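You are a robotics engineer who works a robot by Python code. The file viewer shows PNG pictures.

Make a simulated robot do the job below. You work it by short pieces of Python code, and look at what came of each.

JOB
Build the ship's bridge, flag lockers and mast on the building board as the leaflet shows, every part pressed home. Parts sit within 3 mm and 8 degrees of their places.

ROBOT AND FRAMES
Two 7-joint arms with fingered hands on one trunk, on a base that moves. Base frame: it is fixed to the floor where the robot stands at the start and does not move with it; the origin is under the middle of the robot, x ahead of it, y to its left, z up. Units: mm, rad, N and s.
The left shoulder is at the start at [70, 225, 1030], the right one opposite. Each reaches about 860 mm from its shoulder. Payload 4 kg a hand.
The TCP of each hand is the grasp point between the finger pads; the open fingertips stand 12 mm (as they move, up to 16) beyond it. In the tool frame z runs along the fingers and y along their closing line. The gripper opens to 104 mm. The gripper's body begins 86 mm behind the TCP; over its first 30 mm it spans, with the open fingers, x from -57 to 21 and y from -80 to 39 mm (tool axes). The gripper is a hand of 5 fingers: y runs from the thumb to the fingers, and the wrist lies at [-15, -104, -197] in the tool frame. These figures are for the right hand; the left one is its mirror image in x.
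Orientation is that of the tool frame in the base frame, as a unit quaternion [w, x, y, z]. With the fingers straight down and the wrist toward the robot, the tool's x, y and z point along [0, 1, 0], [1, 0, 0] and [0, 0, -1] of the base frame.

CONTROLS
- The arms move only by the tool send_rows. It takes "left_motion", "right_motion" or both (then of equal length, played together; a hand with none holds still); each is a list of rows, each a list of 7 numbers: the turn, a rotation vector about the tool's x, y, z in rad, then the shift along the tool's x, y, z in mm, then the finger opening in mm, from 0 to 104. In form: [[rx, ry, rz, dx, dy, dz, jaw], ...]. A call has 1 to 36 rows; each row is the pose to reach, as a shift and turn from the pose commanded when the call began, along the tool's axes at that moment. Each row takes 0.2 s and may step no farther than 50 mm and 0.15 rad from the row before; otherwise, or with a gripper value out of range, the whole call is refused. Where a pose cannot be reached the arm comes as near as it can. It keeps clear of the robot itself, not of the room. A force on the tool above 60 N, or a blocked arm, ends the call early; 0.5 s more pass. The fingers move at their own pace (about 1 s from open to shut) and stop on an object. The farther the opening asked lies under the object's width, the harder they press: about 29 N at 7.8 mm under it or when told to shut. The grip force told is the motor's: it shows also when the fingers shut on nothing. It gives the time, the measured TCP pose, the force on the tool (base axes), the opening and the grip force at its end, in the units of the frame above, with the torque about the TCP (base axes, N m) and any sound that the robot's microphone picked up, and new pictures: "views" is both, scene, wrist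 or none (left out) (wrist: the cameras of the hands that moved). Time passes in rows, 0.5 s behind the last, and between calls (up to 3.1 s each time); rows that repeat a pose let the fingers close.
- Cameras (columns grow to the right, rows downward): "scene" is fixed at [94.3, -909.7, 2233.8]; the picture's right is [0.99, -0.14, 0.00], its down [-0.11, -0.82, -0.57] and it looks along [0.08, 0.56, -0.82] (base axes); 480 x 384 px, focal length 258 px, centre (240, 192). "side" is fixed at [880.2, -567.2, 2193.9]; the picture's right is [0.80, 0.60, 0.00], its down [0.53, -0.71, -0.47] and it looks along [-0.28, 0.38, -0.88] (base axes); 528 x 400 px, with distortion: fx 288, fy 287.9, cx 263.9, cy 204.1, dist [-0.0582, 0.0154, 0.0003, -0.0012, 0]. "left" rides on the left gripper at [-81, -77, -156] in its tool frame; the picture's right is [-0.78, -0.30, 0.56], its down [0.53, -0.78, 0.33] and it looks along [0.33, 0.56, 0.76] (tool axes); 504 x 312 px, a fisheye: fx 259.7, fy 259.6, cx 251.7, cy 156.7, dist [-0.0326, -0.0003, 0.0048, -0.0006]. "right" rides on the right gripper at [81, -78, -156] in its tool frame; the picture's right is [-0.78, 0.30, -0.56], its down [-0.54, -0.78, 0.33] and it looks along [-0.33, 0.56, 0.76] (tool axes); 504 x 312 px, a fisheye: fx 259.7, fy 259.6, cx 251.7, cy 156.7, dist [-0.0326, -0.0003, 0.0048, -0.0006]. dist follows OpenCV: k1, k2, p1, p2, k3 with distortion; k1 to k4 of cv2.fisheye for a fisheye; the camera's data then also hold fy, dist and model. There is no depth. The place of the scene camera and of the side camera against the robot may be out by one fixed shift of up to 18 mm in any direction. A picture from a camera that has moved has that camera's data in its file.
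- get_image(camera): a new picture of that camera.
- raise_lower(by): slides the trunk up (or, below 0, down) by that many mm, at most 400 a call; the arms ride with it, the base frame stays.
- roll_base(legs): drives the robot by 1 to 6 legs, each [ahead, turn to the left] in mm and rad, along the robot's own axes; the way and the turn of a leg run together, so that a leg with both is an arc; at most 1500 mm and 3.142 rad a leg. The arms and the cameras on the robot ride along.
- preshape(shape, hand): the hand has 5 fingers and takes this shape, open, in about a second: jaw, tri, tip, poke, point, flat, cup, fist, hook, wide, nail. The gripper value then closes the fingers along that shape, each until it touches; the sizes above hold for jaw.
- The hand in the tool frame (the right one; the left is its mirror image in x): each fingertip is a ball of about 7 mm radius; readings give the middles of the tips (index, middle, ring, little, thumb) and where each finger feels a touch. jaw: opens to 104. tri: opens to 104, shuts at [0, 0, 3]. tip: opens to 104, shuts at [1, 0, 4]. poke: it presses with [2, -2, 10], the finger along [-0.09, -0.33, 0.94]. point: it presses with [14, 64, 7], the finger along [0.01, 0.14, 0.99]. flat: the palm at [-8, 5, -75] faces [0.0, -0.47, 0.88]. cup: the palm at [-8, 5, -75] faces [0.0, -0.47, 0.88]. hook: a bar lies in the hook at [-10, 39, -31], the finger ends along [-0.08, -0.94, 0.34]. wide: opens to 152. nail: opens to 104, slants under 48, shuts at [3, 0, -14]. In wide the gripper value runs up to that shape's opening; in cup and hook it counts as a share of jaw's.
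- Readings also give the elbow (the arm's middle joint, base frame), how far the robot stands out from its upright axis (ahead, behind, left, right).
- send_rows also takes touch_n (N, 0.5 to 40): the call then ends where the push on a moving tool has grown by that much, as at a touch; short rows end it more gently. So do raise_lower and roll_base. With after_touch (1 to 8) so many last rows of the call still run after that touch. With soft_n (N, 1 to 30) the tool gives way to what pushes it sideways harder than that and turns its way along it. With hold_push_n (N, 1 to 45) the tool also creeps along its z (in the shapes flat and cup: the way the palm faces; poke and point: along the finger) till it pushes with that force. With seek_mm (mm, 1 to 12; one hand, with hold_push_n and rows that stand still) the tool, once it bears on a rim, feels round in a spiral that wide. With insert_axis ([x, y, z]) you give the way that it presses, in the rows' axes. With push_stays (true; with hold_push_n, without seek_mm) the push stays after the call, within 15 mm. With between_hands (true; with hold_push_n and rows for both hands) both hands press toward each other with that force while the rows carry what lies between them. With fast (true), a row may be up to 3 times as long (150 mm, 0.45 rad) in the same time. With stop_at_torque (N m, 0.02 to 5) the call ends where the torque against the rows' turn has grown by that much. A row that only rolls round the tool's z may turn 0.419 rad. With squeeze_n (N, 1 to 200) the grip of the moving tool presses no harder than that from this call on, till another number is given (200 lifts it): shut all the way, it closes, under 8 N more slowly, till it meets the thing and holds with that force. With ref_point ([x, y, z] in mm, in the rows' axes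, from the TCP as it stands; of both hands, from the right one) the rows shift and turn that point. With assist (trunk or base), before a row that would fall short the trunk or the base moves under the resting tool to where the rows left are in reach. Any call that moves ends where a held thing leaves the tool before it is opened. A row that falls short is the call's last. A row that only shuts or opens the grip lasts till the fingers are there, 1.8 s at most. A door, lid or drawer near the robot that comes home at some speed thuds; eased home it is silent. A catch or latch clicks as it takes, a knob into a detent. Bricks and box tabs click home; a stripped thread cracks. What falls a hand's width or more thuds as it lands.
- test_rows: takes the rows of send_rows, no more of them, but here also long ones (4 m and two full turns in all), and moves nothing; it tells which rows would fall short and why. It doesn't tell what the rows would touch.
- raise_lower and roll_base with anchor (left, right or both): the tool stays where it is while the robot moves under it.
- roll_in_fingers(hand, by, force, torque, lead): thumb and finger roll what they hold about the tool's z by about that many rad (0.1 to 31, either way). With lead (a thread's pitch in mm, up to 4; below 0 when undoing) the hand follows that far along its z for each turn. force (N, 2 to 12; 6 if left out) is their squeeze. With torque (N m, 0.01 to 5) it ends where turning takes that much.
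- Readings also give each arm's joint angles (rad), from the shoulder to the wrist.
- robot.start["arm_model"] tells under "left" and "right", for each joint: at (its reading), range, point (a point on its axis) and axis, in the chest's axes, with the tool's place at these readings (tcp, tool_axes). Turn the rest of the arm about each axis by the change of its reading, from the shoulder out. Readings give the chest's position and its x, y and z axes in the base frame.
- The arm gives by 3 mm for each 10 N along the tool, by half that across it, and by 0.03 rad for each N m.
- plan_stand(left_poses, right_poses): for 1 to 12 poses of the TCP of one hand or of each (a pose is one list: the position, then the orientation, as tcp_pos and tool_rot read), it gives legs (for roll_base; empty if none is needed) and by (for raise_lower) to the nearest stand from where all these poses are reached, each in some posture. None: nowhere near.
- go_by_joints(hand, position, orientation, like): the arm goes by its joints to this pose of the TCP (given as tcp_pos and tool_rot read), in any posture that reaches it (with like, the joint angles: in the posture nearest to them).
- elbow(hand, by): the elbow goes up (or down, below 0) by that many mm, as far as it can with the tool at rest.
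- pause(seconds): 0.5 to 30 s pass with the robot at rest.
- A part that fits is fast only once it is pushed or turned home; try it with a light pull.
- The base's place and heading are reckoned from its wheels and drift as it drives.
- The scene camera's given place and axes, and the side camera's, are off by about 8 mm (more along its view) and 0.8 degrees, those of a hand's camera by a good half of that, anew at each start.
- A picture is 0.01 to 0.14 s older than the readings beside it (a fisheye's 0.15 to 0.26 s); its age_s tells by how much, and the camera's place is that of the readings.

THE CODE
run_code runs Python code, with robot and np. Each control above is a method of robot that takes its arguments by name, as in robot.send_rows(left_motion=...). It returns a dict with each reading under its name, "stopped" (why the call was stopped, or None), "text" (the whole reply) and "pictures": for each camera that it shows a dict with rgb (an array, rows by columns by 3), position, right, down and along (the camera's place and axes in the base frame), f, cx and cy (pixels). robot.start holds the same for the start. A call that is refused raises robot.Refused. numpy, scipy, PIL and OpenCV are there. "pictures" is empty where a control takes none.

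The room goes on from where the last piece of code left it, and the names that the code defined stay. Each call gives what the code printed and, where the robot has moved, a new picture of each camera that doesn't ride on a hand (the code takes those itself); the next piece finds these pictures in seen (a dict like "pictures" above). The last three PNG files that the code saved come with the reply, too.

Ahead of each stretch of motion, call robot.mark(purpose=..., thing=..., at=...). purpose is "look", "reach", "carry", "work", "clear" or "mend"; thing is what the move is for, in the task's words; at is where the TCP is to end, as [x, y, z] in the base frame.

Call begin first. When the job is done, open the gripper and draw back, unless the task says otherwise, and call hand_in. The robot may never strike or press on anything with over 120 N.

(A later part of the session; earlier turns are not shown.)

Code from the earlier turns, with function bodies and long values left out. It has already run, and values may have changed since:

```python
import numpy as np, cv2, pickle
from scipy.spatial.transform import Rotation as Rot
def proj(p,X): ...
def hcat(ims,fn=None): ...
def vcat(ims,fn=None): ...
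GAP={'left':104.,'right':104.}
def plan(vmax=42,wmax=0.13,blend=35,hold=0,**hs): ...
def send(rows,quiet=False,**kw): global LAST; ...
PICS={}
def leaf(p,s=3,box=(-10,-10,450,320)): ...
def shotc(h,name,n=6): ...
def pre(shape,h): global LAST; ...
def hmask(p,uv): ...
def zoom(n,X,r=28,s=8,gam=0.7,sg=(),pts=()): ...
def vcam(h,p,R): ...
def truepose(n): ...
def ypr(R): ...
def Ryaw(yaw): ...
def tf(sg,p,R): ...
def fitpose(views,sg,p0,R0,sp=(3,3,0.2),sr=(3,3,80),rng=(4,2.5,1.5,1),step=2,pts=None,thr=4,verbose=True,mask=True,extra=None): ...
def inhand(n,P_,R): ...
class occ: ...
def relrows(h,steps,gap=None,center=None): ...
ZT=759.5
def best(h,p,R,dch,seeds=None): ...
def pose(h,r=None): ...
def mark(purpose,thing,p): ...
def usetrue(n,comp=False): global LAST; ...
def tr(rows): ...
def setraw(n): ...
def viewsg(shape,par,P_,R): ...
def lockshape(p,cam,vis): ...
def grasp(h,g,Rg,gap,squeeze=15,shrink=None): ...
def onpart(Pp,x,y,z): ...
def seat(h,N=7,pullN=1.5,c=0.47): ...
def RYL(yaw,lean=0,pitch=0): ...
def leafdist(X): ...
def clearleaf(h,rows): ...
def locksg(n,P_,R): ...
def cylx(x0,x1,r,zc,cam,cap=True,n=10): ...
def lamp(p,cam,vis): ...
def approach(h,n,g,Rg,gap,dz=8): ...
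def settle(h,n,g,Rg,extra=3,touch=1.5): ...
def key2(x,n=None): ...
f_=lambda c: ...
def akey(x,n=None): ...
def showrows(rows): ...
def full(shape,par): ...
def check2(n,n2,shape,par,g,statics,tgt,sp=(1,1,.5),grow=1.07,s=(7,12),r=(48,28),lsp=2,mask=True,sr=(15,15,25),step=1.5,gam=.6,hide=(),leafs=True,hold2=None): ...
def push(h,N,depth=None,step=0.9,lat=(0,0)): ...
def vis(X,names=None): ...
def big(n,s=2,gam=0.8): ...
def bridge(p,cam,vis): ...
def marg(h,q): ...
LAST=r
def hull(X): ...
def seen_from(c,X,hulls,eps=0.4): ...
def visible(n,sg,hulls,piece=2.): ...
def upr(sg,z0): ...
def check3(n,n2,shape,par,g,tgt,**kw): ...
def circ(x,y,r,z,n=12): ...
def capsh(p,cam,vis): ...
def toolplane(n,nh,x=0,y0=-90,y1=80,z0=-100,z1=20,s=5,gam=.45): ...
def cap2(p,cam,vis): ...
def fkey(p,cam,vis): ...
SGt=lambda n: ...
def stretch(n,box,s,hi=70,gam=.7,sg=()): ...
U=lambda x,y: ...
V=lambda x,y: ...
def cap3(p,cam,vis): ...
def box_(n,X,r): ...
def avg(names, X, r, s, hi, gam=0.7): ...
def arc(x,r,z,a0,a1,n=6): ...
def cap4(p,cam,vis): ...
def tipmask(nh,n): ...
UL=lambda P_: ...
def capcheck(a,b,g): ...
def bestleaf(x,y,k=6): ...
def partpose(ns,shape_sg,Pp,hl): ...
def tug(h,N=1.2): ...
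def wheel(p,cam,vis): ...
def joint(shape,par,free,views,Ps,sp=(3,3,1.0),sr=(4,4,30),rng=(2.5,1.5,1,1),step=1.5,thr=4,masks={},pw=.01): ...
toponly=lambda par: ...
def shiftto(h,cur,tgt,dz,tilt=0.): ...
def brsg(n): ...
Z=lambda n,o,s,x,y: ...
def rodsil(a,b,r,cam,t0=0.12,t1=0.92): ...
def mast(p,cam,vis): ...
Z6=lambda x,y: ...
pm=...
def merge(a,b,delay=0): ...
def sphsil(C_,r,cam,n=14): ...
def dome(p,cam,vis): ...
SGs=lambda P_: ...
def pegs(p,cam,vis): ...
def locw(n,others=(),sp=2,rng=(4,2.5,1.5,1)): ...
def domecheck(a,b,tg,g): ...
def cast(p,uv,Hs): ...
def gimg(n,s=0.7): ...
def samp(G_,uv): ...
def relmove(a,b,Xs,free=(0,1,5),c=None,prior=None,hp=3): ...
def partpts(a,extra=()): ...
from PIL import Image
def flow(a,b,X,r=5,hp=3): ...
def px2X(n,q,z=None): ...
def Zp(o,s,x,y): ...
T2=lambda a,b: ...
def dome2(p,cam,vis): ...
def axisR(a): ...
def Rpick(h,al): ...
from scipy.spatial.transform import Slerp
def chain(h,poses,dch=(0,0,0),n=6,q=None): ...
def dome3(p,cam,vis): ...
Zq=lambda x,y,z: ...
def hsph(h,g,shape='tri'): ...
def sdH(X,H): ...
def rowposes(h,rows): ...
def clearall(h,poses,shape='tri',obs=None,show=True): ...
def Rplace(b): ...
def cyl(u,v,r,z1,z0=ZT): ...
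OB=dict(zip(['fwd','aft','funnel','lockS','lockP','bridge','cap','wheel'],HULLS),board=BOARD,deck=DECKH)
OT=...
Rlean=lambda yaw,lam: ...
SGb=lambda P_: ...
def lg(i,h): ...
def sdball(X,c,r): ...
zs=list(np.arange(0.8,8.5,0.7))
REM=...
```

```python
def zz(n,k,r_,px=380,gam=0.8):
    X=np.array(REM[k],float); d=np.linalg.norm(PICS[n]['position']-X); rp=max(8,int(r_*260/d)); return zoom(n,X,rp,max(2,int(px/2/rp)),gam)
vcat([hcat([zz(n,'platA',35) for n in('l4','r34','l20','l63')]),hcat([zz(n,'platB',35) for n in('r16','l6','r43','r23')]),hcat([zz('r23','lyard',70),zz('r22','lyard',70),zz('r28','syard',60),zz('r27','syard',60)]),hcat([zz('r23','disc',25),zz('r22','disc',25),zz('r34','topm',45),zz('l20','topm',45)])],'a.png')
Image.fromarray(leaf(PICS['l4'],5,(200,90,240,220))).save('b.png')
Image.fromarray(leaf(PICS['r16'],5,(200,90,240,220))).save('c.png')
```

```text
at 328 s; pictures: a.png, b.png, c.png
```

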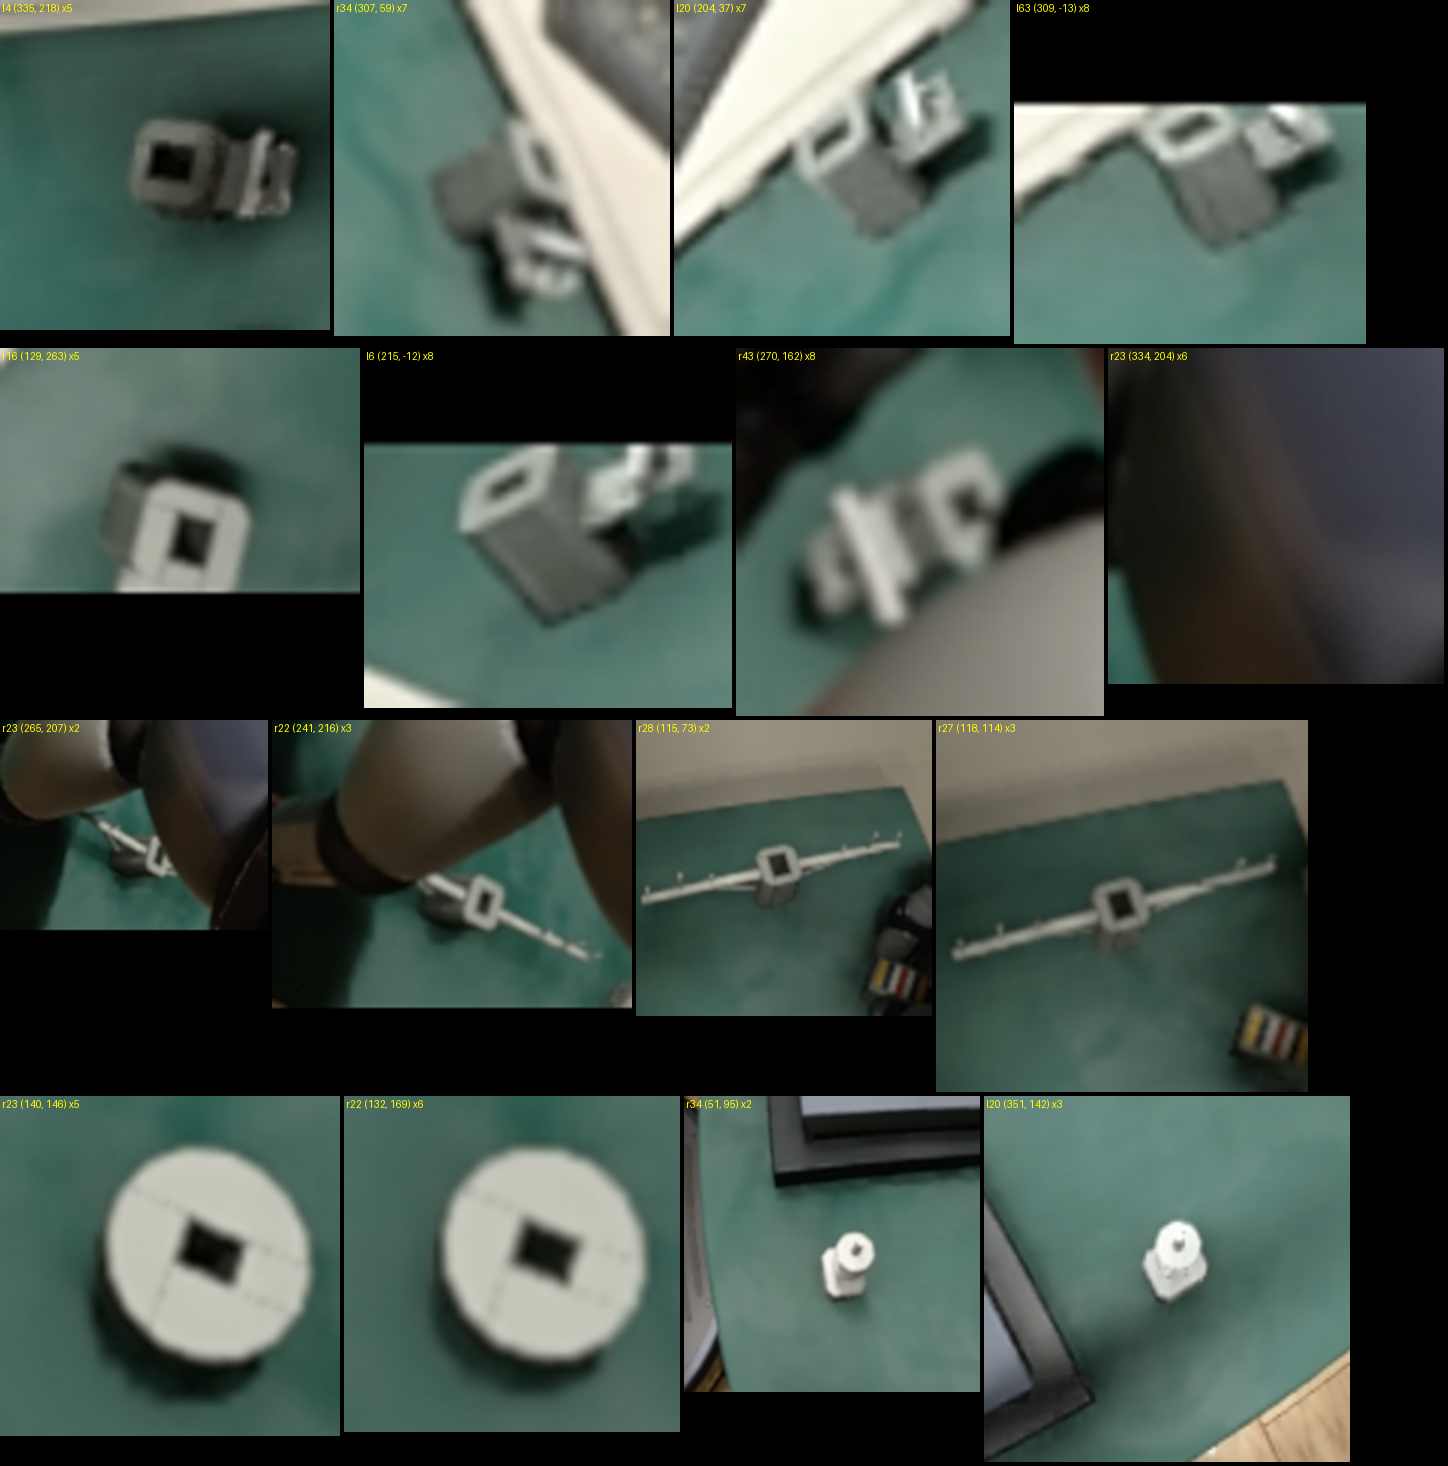

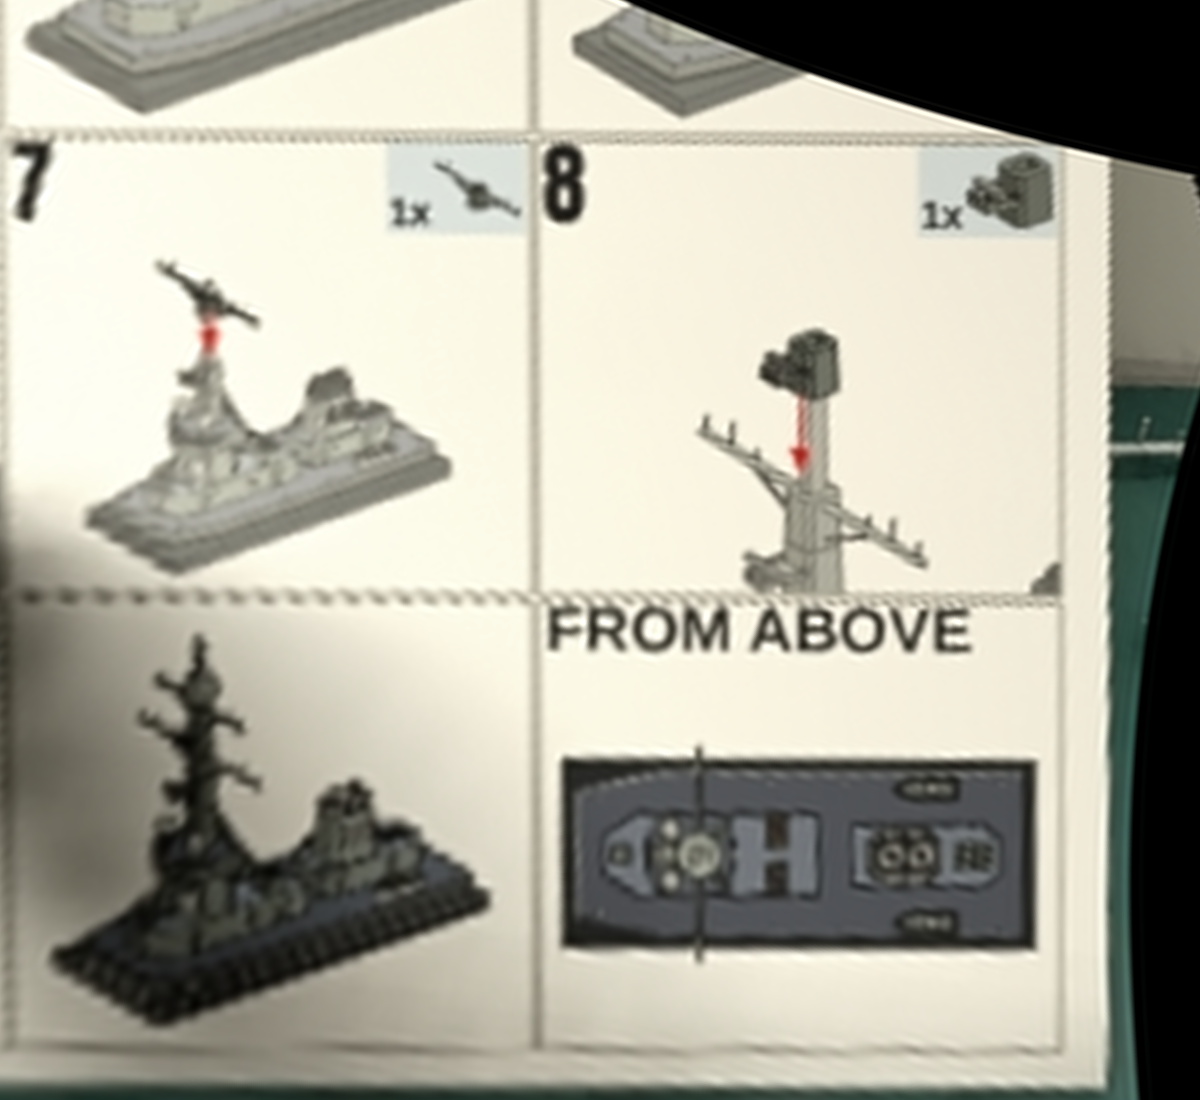

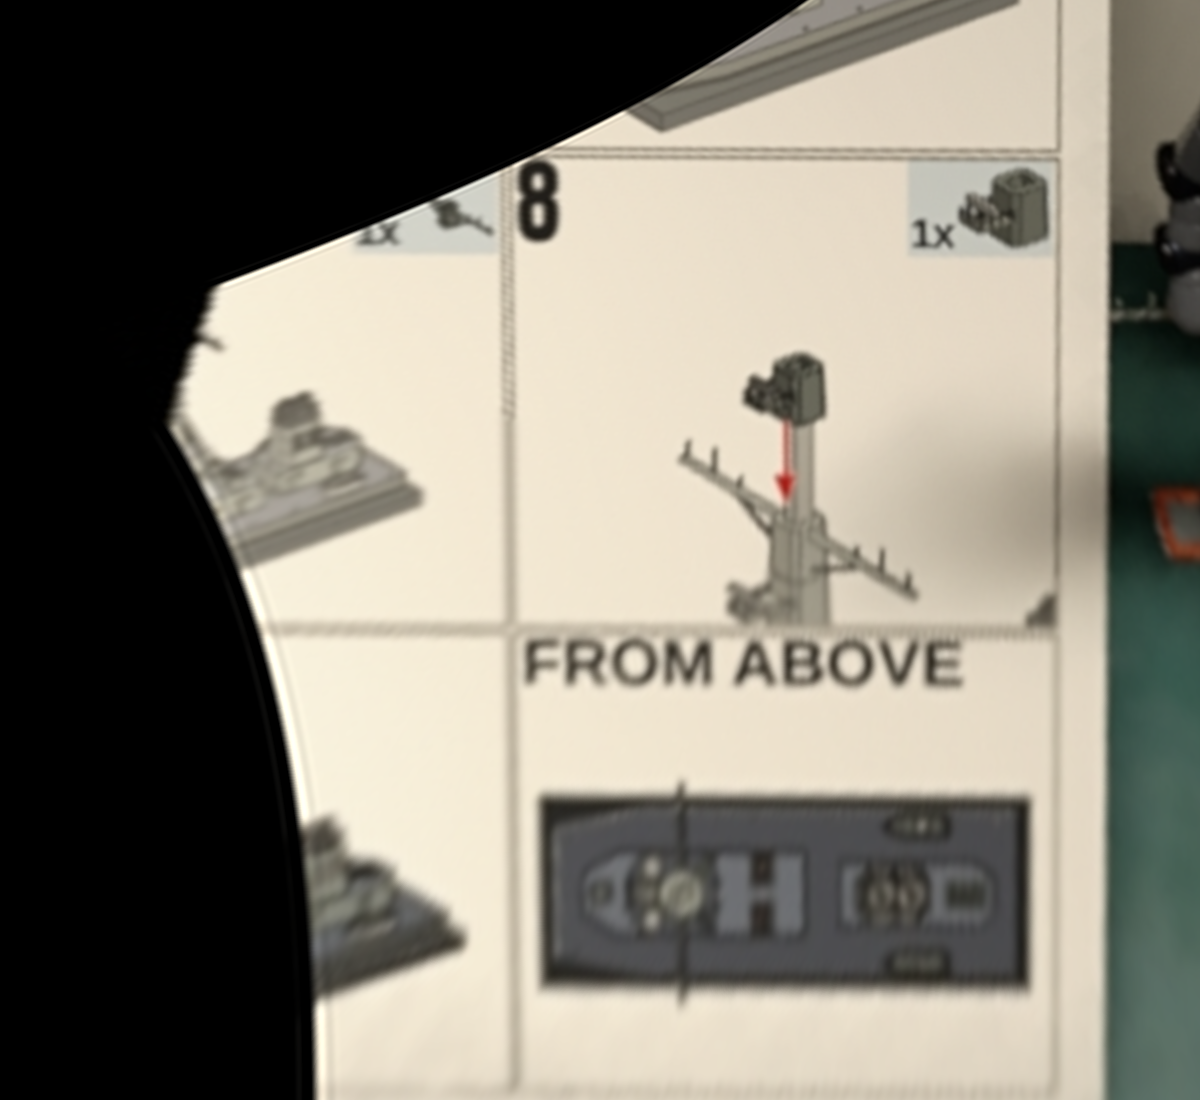

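```python
M0=(np.array([645.3,192.5,ZT]),Ryaw(176.5))
for vs in(['l84'],['r88'],['r84'],['l84','l75','r88','r84']):
    Mp=fitpose(vs,viewsg(mast,pm,*M0),*M0,sp=(3,3,0.5),sr=(2,2,60),rng=(3,2,1.5,1),step=1.5)
hcat([zoom(m,Mp[0]+[0,0,70],r_,s_,0.7,sg=tf(viewsg(mast,pm,*Mp)(m),*Mp)) for m,r_,s_ in(('l84',55,7),('r88',60,6))],'a.png')
for lam in(25,):
  for dz in(0,60):
    Rk=Rlean(-183.5,lam); Rm_=Rlean(-0.8,lam); gk=Mp[0]+[0,0,46]; gm=np.array([676.4,-104.5,915.])
    for o in chain('left',[pose('left'),(gk+[0,0,130],Rk),(gk,Rk),(gk+[20,-20,110],Rk),(np.array([700,30,960.]),Rlean(-92,lam)),(gm+[0,0,35],Rm_),(gm,Rm_)],dch=(0,0,dz),n=8): print(dz,o)
```

```text
pose [645.89 193.06 759.47] ypr [178.01  -0.08   0.04] d [ 0.59  0.56 -0.03 -0.55  1.48 26.43] sd [0.13 0.22 0.49 1.93 1.36 9.26] [(155, 0.25)]
pose [646.13 195.98 760.25] ypr [178.12  -0.13  -0.06] d [ 0.83  3.48  0.75  1.22  2.26 28.33] sd [ 0.63  1.56  0.38  1.93  1.6  17.15] [(150, 0.26)]
pose [646.19 193.74 759.75] ypr [-178.47    0.      0.  ] d [ 0.89  1.24  0.25 -0.04 -0.05 87.72] sd [ 0.24  0.92  0.46  1.99  1.97 20.18] [(77, 0.26)]
pose [645.73 193.53 760.52] ypr [178.13  -0.11   0.06] d [ 0.43  1.03  1.02 -1.03  2.03 28.53] sd [0.07 0.1  0.14 1.63 0.94 5.8 ] [(154, 0.24), (166, 0.33), (159, 0.31), (67, 0.29)]
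0 (0.0, (6, 0.23), array([ 1.54,  0.97, -2.07,  2.02,  1.68, -1.78, -1.98]), array([ 608.,  330., 1251.]))
0 (0.0, (6, 0.25), array([ 1.14,  0.85, -1.94,  1.73,  1.45, -1.65, -2.06]), array([ 614.,  304., 1164.]))
0 (0.0, (6, 0.26), array([ 1.49,  0.87, -2.06,  1.92,  1.69, -1.74, -1.98]), array([ 633.,  308., 1240.]))
0 (0.0, (6, 0.28), array([ 0.95,  1.01, -1.2 ,  1.83,  1.98, -1.35, -0.79]), array([ 569.,  336., 1162.]))
0 (2.7, (4, 0.0), array([ 0.19,  0.68, -0.88,  2.51,  0.16, -1.39,  1.31]), array([ 471.,  263., 1008.]))
0 (0.0, (4, 0.0), array([ 0.13,  0.7 , -0.91,  2.44,  0.08, -1.27,  1.32]), array([ 453.,  269., 1009.]))
60 (0.0, (6, 0.29), array([ 1.34,  0.93, -2.01,  1.91,  1.57, -1.72, -2.01]), array([ 613.,  320., 1271.]))
60 (0.0, (6, 0.31), array([ 0.98,  0.77, -1.88,  1.54,  1.37, -1.59, -2.12]), array([ 611.,  284., 1183.]))
60 (0.0, (6, 0.32), array([ 1.31,  0.82, -2.  ,  1.79,  1.58, -1.69, -2.02]), array([ 635.,  297., 1258.]))
60 (0.0, (6, 0.33), array([ 0.82,  0.95, -1.18,  1.73,  1.9 , -1.31, -0.88]), array([ 565.,  325., 1192.]))
60 (0.0, (4, 0.13), array([ 0.06,  0.69, -0.89,  2.38,  0.04, -1.19,  1.29]), array([ 435.,  266., 1064.]))
60 (0.0, (4, 0.14), array([ 0.  ,  0.67, -0.89,  2.29, -0.02, -1.08,  1.29]), array([ 420.,  263., 1060.]))
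at 328 s; pictures: a.png
```

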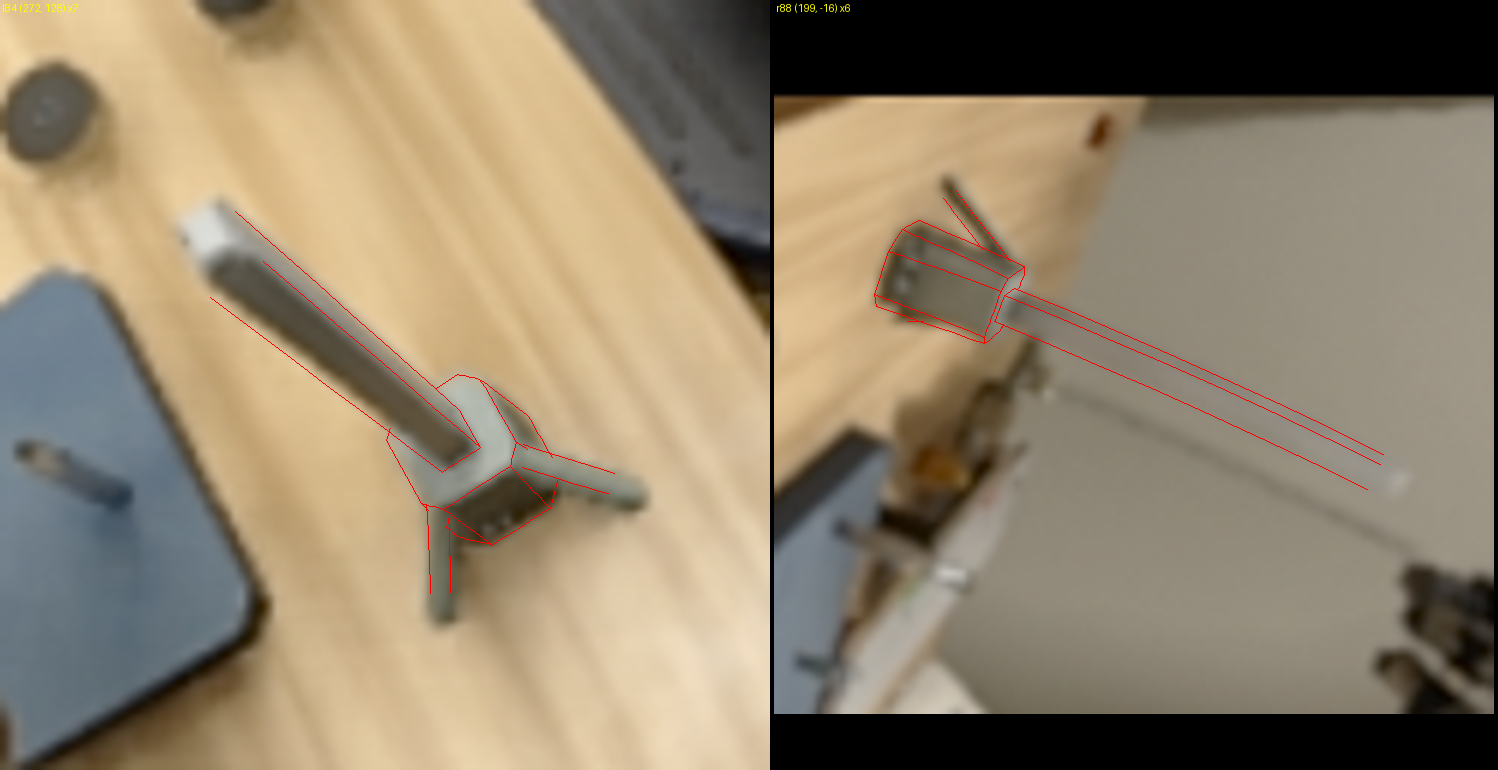

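```python
def seecheck(h,p,R,Xs):
    c=vcam(h,p,R); uv=proj(c,np.array(Xs,float)); ins=np.minimum.reduce([uv[:,0],504-uv[:,0],uv[:,1],312-uv[:,1]])
    c2=dict(PICS['r101' if h=='right' else 'l85']); hm=np.array(hmask(c2,np.clip(uv,0,[503,311])))
    return c['position'],uv,np.minimum(ins,hm)
Xs=[(676,-104,z) for z in(870,910,960,1030)]
try:
  for yaw in(90,105,120,135):
    for lam in(0,20,35):
        R=Rlean(yaw,lam); p=np.array([800,-225,885.]); c,uv,m=seecheck('right',p,R,Xs); print(yaw,lam,np.round(c),np.round(uv).astype(int).tolist(),np.round(m),best('right',p-[0,0,80],R,(0,0,0))[1::3])
except Exception as e:
    import traceback; traceback.print_exc()
```

```text
90 0 [ 716. -304. 1048.] [[181, 38], [198, 10], [225, -31], [278, -95]] [ 38.  10. -31. -95.] (np.float64(0.0), np.float64(0.99))
90 20 [ 666. -304. 1009.] [[201, 9], [235, -12], [287, -40], [374, -72]] [  9. -12. -40. -72.] (np.float64(0.0), np.float64(0.77))
90 35 [ 638. -304.  970.] [[229, -8], [274, -19], [338, -28], [430, -28]] [ -8. -19. -28. -28.] (np.float64(0.0), np.float64(0.68))
105 0 [ 739. -323. 1048.] [[219, 44], [239, 20], [269, -14], [321, -67]] [ 44.  20. -14. -67.] (np.float64(0.0), np.float64(0.88))
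105 20 [ 691. -336. 1009.] [[234, 26], [267, 10], [314, -11], [388, -35]] [ 26.  10. -11. -35.] (np.float64(0.0), np.float64(0.87))
105 35 [ 664. -343.  970.] [[252, 16], [292, 9], [347, 3], [423, 3]] [16.  9.  3.  3.] (np.float64(0.0), np.float64(0.76))
120 0 [ 767. -335. 1048.] [[254, 58], [275, 37], [306, 8], [358, -36]] [ 58.  37.   8. -36.] (np.float64(0.0), np.float64(0.77))
120 20 [ 723. -360. 1009.] [[261, 49], [292, 36], [336, 21], [401, 2]] [49. 36. 21.  2.] (np.float64(0.0), np.float64(0.98))
120 35 [ 699. -374.  970.] [[269, 43], [305, 39], [353, 36], [419, 36]] [43. 39. 36. 36.] (np.float64(0.0), np.float64(0.88))
135 0 [ 796. -340. 1048.] [[284, 79], [307, 61], [339, 36], [390, -2]] [41. 56. 36. -2.] (np.float64(0.0), np.float64(0.64))
135 20 [ 761. -376. 1009.] [[282, 75], [312, 66], [352, 54], [413, 40]] [45. 50. 54. 40.] (np.float64(0.0), np.float64(0.96))
135 35 [ 741. -395.  970.] [[281, 73], [314, 70], [357, 69], [416, 70]] [47. 46. 52. 70.] (np.float64(0.0), np.float64(1.02))
at 328 s; pictures: none, as the robot has not moved
```

```python
Robs=Rlean(120,35); pobs=np.array([795,-185,815.])
p0,R0=usetrue('r101'); p0=p0+[0,0,-3]; p0,R0=pose('right')
mark('clear','bridge',pobs); GAP['right']=72
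Rm=Slerp([0,1],Rot.from_matrix([R0,Robs]))
rows=plan(right=[(p0+[0,0,68],R0,72),(np.array([725,-125,930.]),Rm(0.35).as_matrix(),50),(np.array([788,-172,890.]),Rm(0.8).as_matrix(),36),(pobs,Robs,36)],hold=1,blend=14,vmax=30,wmax=0.14)
rows['right_motion']=[[0,0,0,0,0,0,72]]*2+[[0,0,0,*(R0.T@[0,0,5]),72]]+rows['right_motion']
OT.update(tube2=cyl(880,-160,8,802),tray=cyl(800,-440,55,786))
clearall('right',rowposes('right',rows),'tri',obs={**OB,**OT}); ok=tr(rows)
```

```text
true r101 [ 676.27 -100.28  845.77] [-0.91  0.14 -6.9 ]
[ 676. -100.  846.] [-0.   -0.12 -0.99] 72 (3, 'key', [-26, 3, -36])
[ 676. -100.  846.] [-0.   -0.12 -0.99] 72 (3, 'key', [-26, 3, -36])
[ 676. -100.  851.] [-0.   -0.12 -0.99] 72 (4, 'domeP', [1, -46, -60])
[ 676. -100.  862.] [-0.   -0.12 -0.99] 72 (7, 'wheel', [-9, 43, 4])
[ 676. -100.  889.] [-0.   -0.12 -0.99] 72 (7, 'wheel', [9, 43, 4])
[ 678. -101.  914.] [ 0.   -0.12 -0.99] 71 (13, 'domeS', [9, 43, 4])
[ 687. -106.  917.] [ 0.06 -0.14 -0.99] 67 (15, 'domeP', [0, -43, 3])
[ 696. -110.  920.] [ 0.11 -0.15 -0.98] 63 (21, 'domeP', [0, -41, 3])
[ 705. -115.  923.] [ 0.16 -0.15 -0.98] 59 (28, 'domeS', [9, 37, 4])
[ 714. -119.  926.] [ 0.21 -0.14 -0.97] 55 (32, 'domeS', [9, 35, 4])
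[ 723. -124.  929.] [ 0.26 -0.13 -0.96] 51 (37, 'domeS', [9, 32, 4])
[ 732. -130.  925.] [ 0.31 -0.11 -0.94] 48 (40, 'wheel', [0, -33, 3])
[ 741. -137.  920.] [ 0.35 -0.08 -0.93] 46 (34, 'wheel', [0, -32, 3])
[ 750. -144.  914.] [ 0.39 -0.05 -0.92] 44 (36, 'wheel', [0, -31, 3])
[ 759. -150.  908.] [ 0.43 -0.01 -0.9 ] 42 (43, 'wheel', [0, -30, 3])
[ 768. -157.  903.] [ 0.46  0.03 -0.89] 40 (44, 'domeS', [11, 46, -47])
[ 777. -164.  897.] [ 0.48  0.07 -0.87] 38 (46, 'wheel', [10, 42, -25])
[ 786. -171.  891.] [ 0.49  0.12 -0.86] 36 (45, 'wheel', [10, 45, -32])
[ 790. -176.  870.] [ 0.5   0.17 -0.85] 36 (33, 'wheel', [11, 45, -47])
[ 792. -180.  846.] [ 0.51  0.22 -0.83] 36 (21, 'wheel', [11, 46, -61])
[ 794. -183.  826.] [ 0.5   0.26 -0.82] 36 (24, 'wheel', [-10, 47, -80])
[ 795. -185.  815.] [ 0.5   0.29 -0.82] 36 (14, 'cone', [9, 25, 4])
[ 795. -185.  815.] [ 0.5   0.29 -0.82] 36 (14, 'cone', [9, 25, 4])
23 rows; every row is in reach
at 328 s; pictures: scene, side
```

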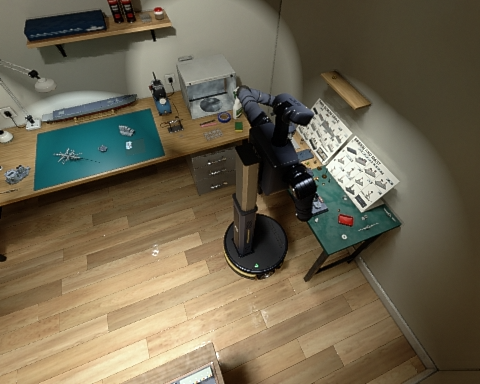

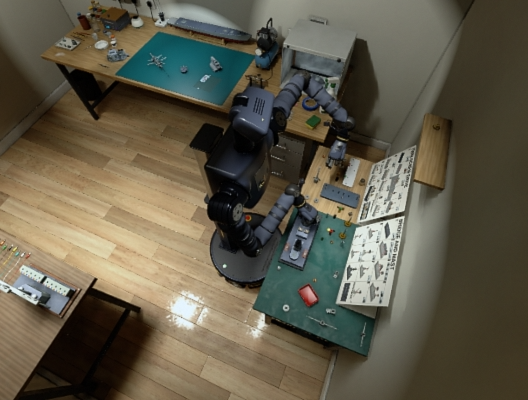

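```python
pobs=np.array([805,-195,822.]); mark('clear','bridge',pobs); GAP['right']=72
rows=plan(right=[(p0+[0,0,71],R0,72),(np.array([730,-127,933.]),Rm(0.35).as_matrix(),50),(np.array([800,-182,895.]),Rm(0.8).as_matrix(),36),(pobs,Robs,36)],hold=1,blend=14,vmax=30,wmax=0.14)
rows['right_motion']=[[0,0,0,0,0,0,72]]*2+[[0,0,0,*(R0.T@[0,0,5]),72]]+rows['right_motion']
r=send(rows)
Rk=Rlean(-181.9,25); Gk=np.array([645.8,193.4,ZT+46]); gk=Gk-Rk@[0,-1.5,3.3]
mark('reach','mast',gk); r=pre('tip','left')
shotc('right','r102',4); shotc('left','l86',4)
big('r102',2).save('a.png')
def boxh(c,R,x,y,z): return hull(np.array([c+R@[a,b,d] for a in x for b in y for d in z]))
OM=dict(post=boxh(*Mp,(-4.1,4.1),(-4.1,4.1),(32,146)),collar=boxh(*Mp,(-11.5,11.5),(-11.5,11.5),(0,32)),pin=cyl(712,153,4,811),blue=boxh(np.zeros(3),np.eye(3),(700,940),(110,215),(755,776)),w1=cyl(657,40,16,778),w2=cyl(700,55,16,778))
p0,R0=pose('left'); Rm=Slerp([0,1],Rot.from_matrix([R0,Rk]))
rows=plan(left=[(gk+[6,6,138],Rm(0.85).as_matrix(),44),(gk+[0,0,110],Rk,40),(gk+[0,0,12],Rk,28)],hold=2,blend=14,vmax=36,wmax=0.14)
clearall('left',rowposes('left',rows)+[(gk,Rk,28)],'tip',obs={**OB,**OM}); ok=tr(rows)
```

```text
t 334.3 stopped  
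  right T [ 806.52 -195.93  818.8 ] ypr [119.99   0.12 -34.5 ] F [-0.15 -0.17 -0.1 ] Fm  gap 35.9 grip 0.1 q [1.073, 0.672, -1.777, 1.639, 1.84, -0.38, -1.78] 
   touch None
None 97.1 [[-0.9, 59.1, 1.6], [9.4, -3.9, -44.5], [24.5, -7.3, -55.9], [35.7, -8.0, -62.4], [-0.3, -57.8, 1.8]]
[690. 216. 938.] [-0.02  0.02 -1.  ] 100 (23, 'post', [-2, 59, -1])
[686. 215. 938.] [-0.04  0.05 -1.  ] 95 (19, 'post', [0, 54, 4])
[681. 212. 939.] [-0.06  0.09 -0.99] 88 (18, 'post', [0, 51, 4])
[677. 210. 940.] [-0.07  0.13 -0.99] 82 (19, 'post', [0, 48, 4])
[672. 208. 941.] [-0.08  0.17 -0.98] 76 (20, 'post', [0, 45, 4])
[668. 206. 943.] [-0.08  0.22 -0.97] 69 (21, 'post', [0, 42, 4])
[663. 204. 944.] [-0.08  0.26 -0.96] 63 (22, 'post', [0, 38, 4])
[659. 202. 945.] [-0.07  0.3  -0.95] 56 (24, 'post', [0, 35, 4])
[654. 200. 946.] [-0.05  0.34 -0.94] 50 (26, 'post', [0, 32, 4])
[650. 198. 945.] [-0.03  0.37 -0.93] 44 (26, 'post', [0, 29, 4])
[646. 194. 929.] [-0.    0.41 -0.91] 41 (16, 'post', [0, 28, 4])
[644. 192. 904.] [ 0.01  0.42 -0.91] 38 (10, 'post', [10, 12, -27])
[644. 192. 867.] [ 0.01  0.42 -0.91] 34 (10, 'post', [10, 12, -27])
[644. 192. 837.] [ 0.01  0.42 -0.91] 30 (9, 'post', [0, -24, 3])
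[644. 192. 820.] [ 0.01  0.42 -0.91] 28 (8, 'post', [0, -23, 3])
[644. 192. 820.] [ 0.01  0.42 -0.91] 28 (8, 'post', [0, -23, 3])
[644. 192. 820.] [ 0.01  0.42 -0.91] 28 (8, 'post', [0, -23, 3])
[644. 192. 808.] [ 0.01  0.42 -0.91] 28 (4, 'collar', [0, -23, 3])
17 rows; every row is in reach
at 335 s; pictures: scene, side, a.png
```

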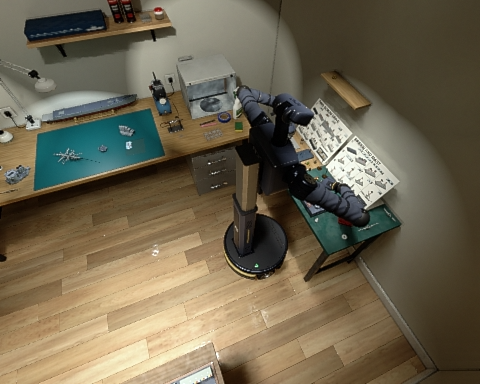

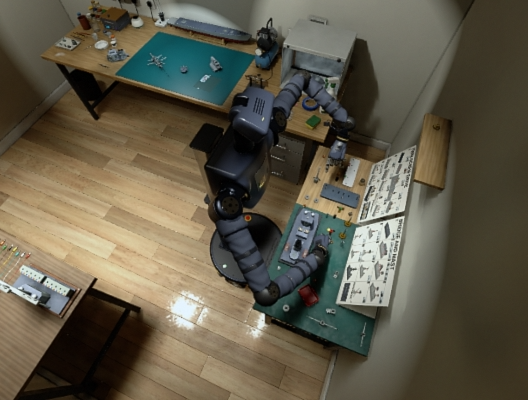

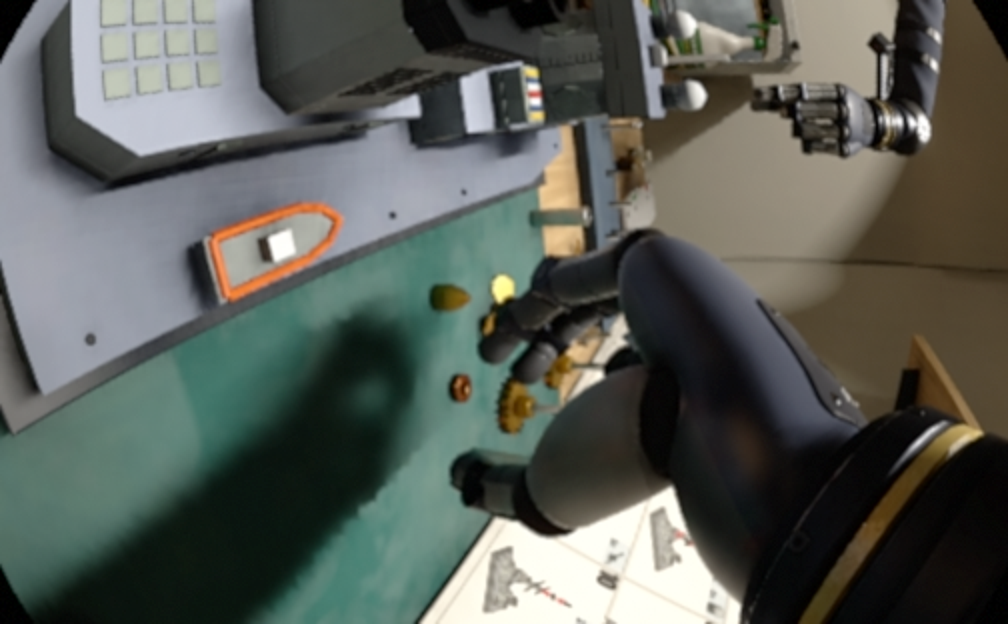

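```python
r=send(rows); shotc('left','l87',4); print(LAST['left_fingertips'])
Mq=fitpose(['l87'],viewsg(mast,pm,*Mp),*Mp,sp=(4,4,1.5),sr=(6,6,20),rng=(5,3,2,1),step=1.5)
g_=inhand('l87',*Mq); tp,tR=truepose('l87'); print(tp,ypr(tR))
tt=[tp+tR@np.array(LAST['left_fingertips'][i]) for i in(0,4)]
hcat([big('l87',2),zoom('l87',Mq[0]+[0,0,50],62,5,0.7,sg=tf(viewsg(mast,pm,*Mq)('l87'),*Mq),pts=tt)],'a.png')
```

```text
t 338.9 stopped  
  left T [645.93 190.91 821.3 ] ypr [178.02   0.05 -25.24] F [-0.43  0.32  0.5 ] Fm [-0.12 -0.16 -0.3 ] gap 28.2 grip 0.1 q [1.082, 0.885, -1.824, 1.761, 1.436, -1.724, -2.039] 
   touch None
[[-0.3, 19.8, 4.0], [9.3, -4.5, -46.7], [24.5, -7.3, -55.9], [35.7, -8.0, -62.4], [0.4, -21.1, 3.3]]
pose [646.61 194.01 761.71] ypr [178.68  -0.17  -0.03] d [0.88 0.48 1.18 1.7  0.99 9.47] sd [ 0.59  0.18  1.27  3.05  5.69 10.94] [(59, 0.29)]
[646.14 190.93 821.31] [177.85  -0.06 -25.2 ]
at 339 s; pictures: scene, side, a.png
```

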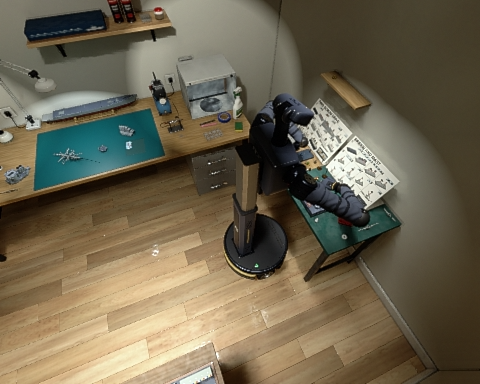

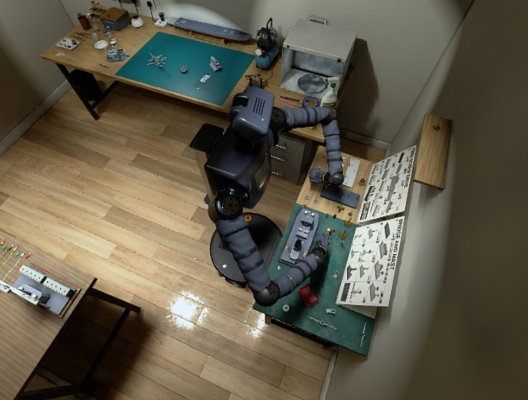

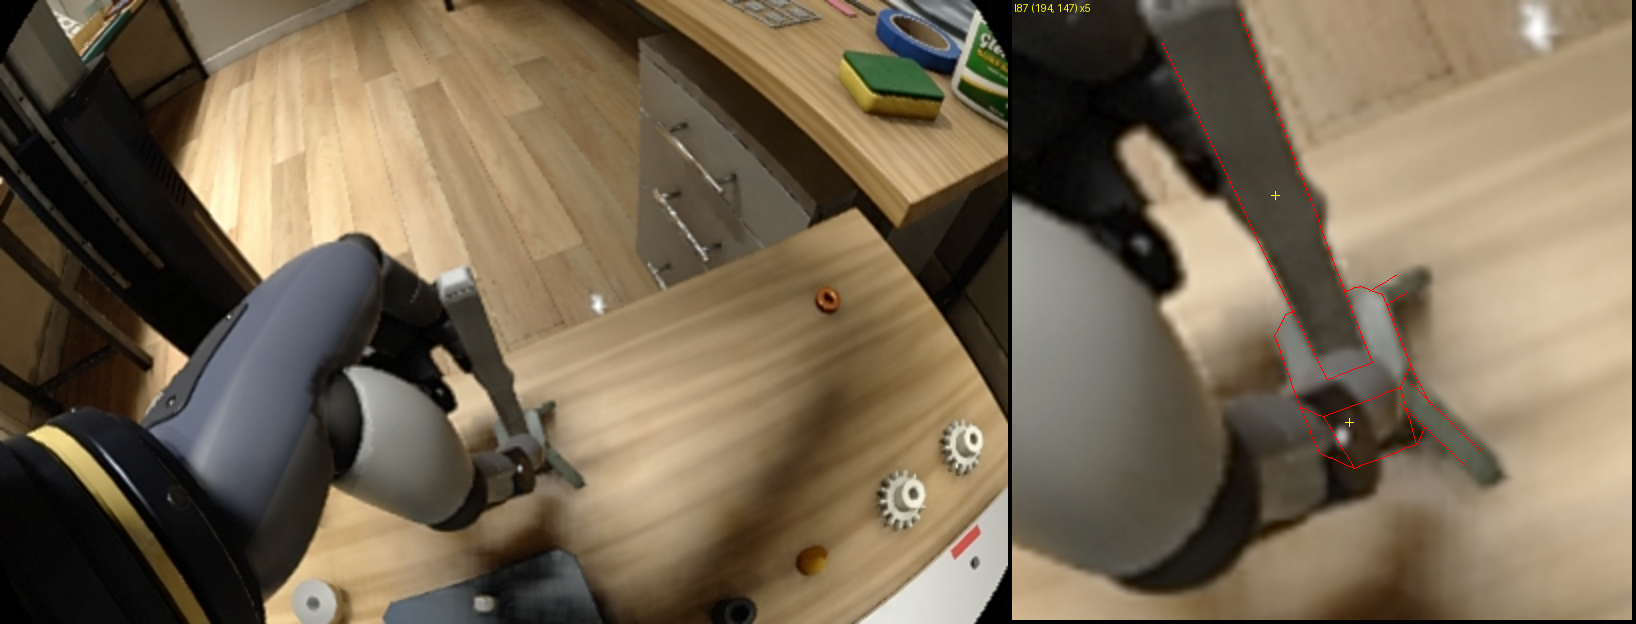

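```python
Gk=Mq[0]+[0,0,46]; gk=Gk-Rk@[0,-1.5,3.3]; d=gk-tp; print(d)
r=send(relrows('left',[(d*[1,1,s],None,26) for s in(.45,.85,1,1,1)])); GAP['left']=26
shotc('left','l88',4)
DIRS=np.array([[np.cos(a)*np.cos(b),np.sin(a)*np.cos(b),np.sin(b)] for a in np.arange(8)*np.pi/4 for b in(-.8,0,.8)]+[[0,0,1],[0,0,-1]])
def ballsets(n,chainpts,grow=1.0):
    tp,tR=truepose(n); sx=-1 if PICS[n]['hand']=='left' else 1; out=[]
    for (a,ra),(b,rb) in zip(chainpts[:-1],chainpts[1:]):
        out.append(np.vstack([tp+tR@(np.array(q)*[sx,1,1])+DIRS*(r_+grow) for q,r_ in((a,ra),(b,rb))]))
    return out
def thumbsets(n,g):
    g=max(g,8); return ballsets(n,[((0,-g/2-9,3),9),((0,-g*.42-22,-17),10),((1,-g*.22-34,-46),16),((0,-38,-88),24)])
def indexsets(n,g,xi=.5):
    g=max(g,8); return ballsets(n,[((xi,g/2+7,4),7.5),((xi*.7+3.5,g*.42+20,-10),8),((10,g*.25+36,-32),9),((12,46,-76),13)])
with occ('l88',*thumbsets('l88',26)):
    Mr=fitpose(['l88'],viewsg(mast,pm,*Mq),*Mq,sp=(4,4,1.5),sr=(4,4,20),rng=(4,2.5,1.5,1),step=1.5,mask=False)
    Mr2=fitpose(['l88'],viewsg(mast,pm,*Mq),*Mq,sp=(4,4,1.5),sr=(4,4,20),rng=(4,2.5,1.5,1),step=1.5,mask=True)
tp,tR=truepose('l88'); print('post in hand',tR.T@(Mr[0]+[0,0,46]-tp),tR.T@(Mr2[0]+[0,0,46]-tp),LAST['left_fingertips'])
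tt=[tp+tR@np.array(LAST['left_fingertips'][i]) for i in(0,4)]
zoom('l88',Mr[0]+[0,0,85],100,5,0.7,sg=tf(viewsg(mast,pm,*Mr)('l88'),*Mr),pts=tt).save('a.png')
```

```text
[ -1.08   1.74 -10.61]
t 340.0 stopped  
  left T [644.5  192.13 809.6 ] ypr [178.04  -0.04 -25.17] F [-0.14 -0.89  0.9 ] Fm [ 0.43 -0.33 -0.15] gap 25.0 grip 0.0 q [1.065, 0.881, -1.829, 1.742, 1.422, -1.705, -2.049] 
   touch None
pose [647.63 192.52 763.63] ypr [-178.74   -0.25   -0.37] d [ 1.02 -1.5   1.92  5.98  1.25 45.05] sd [0.36 0.1  0.91 1.04 3.42 8.65] [(156, 0.28)]
pose [647.11 192.16 762.53] ypr [178.95  -0.26  -0.15] d [ 0.5  -1.85  0.83  2.12  1.45  4.8 ] sd [0.58 0.17 1.26 2.57 3.85 9.9 ] [(63, 0.32)]
post in hand [-0.48 -4.38  1.42] [ 0.32 -3.88  2.26] [[-0.3, 19.8, 4.0], [9.3, -4.5, -46.7], [25.0, -6.7, -54.7], [36.9, -7.3, -61.9], [0.4, -21.1, 3.3]]
at 340 s; pictures: scene, side, a.png
```

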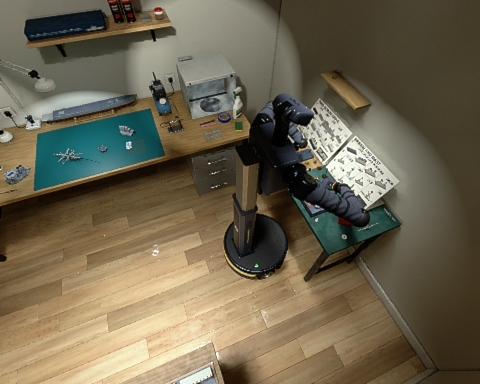

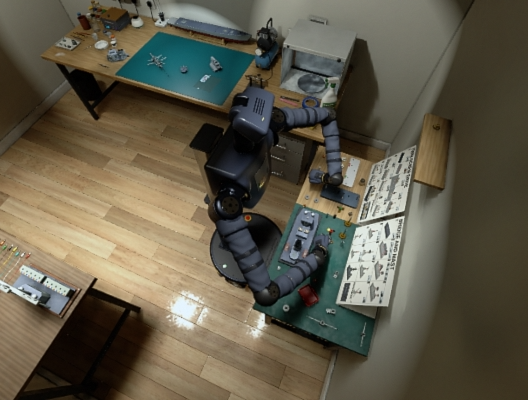

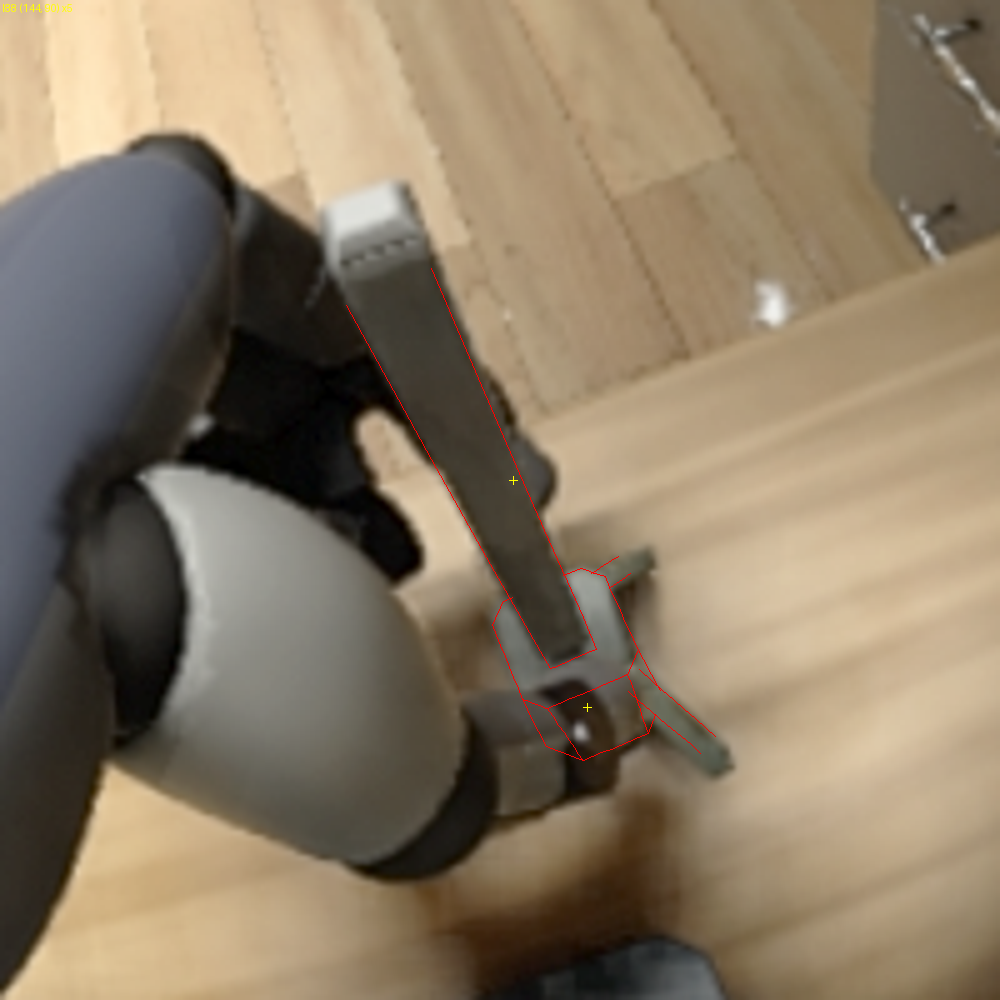

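```python
d=[1.7,0,0]
r=send(relrows('left',[(d,None,26),(d,None,26),(d,None,0),(d,None,0),(d,None,0)]),squeeze_n=7); GAP['left']=0
shotc('left','l89',4); print(LAST['left_fingertips'])
def mastfit(n,P0,sp=(2,2,1),sr=(30,30,40),rng=(3,2,1.5,1)):
    with occ(n,*thumbsets(n,8)): P_=fitpose([n],viewsg(mast,pm,*P0),*P0,sp=sp,sr=sr,rng=rng,step=1.5,mask=False)
    g=inhand(n,*P_); print('post in hand',g[0]+g[1][:,2]*46,'axis',g[1][:,2]); return P_,g
Ms,gM=mastfit('l89',Mr2)
zoom('l89',Ms[0]+[0,0,85],100,5,0.7,sg=tf(viewsg(mast,pm,*Ms)('l89'),*Ms)).save('a.png')
```

```text
t 342.6 stopped  
  left T [645.83 194.35 809.5 ] ypr [178.04  -0.04 -25.17] F [-0.29  0.08  0.5 ] Fm [ 0.14 -0.17  0.15] gap 2.8 grip 6.7 q [1.063, 0.88, -1.829, 1.735, 1.421, -1.703, -2.053] 
   touch [[-1.2, 1.9, 4.3], None, None, None, [-0.4, -5.0, 3.1]]
[[-0.2, 7.1, 3.5], [9.1, -3.5, -54.9], [23.9, -6.8, -62.0], [36.2, -8.3, -67.6], [-0.2, -9.6, 3.1]]
pose [645.35 193.36 763.18] ypr [174.49  -2.81  -0.09] d [ -1.77   1.2    0.65   1.49  44.46 -77.78] sd [0.31 0.11 0.77 1.44 5.75 7.66] [(137, 0.25)]
post in hand [ 0.07 -3.68  0.65] axis [-0.42 -0.05 -0.91]
at 343 s; pictures: scene, side, a.png
```

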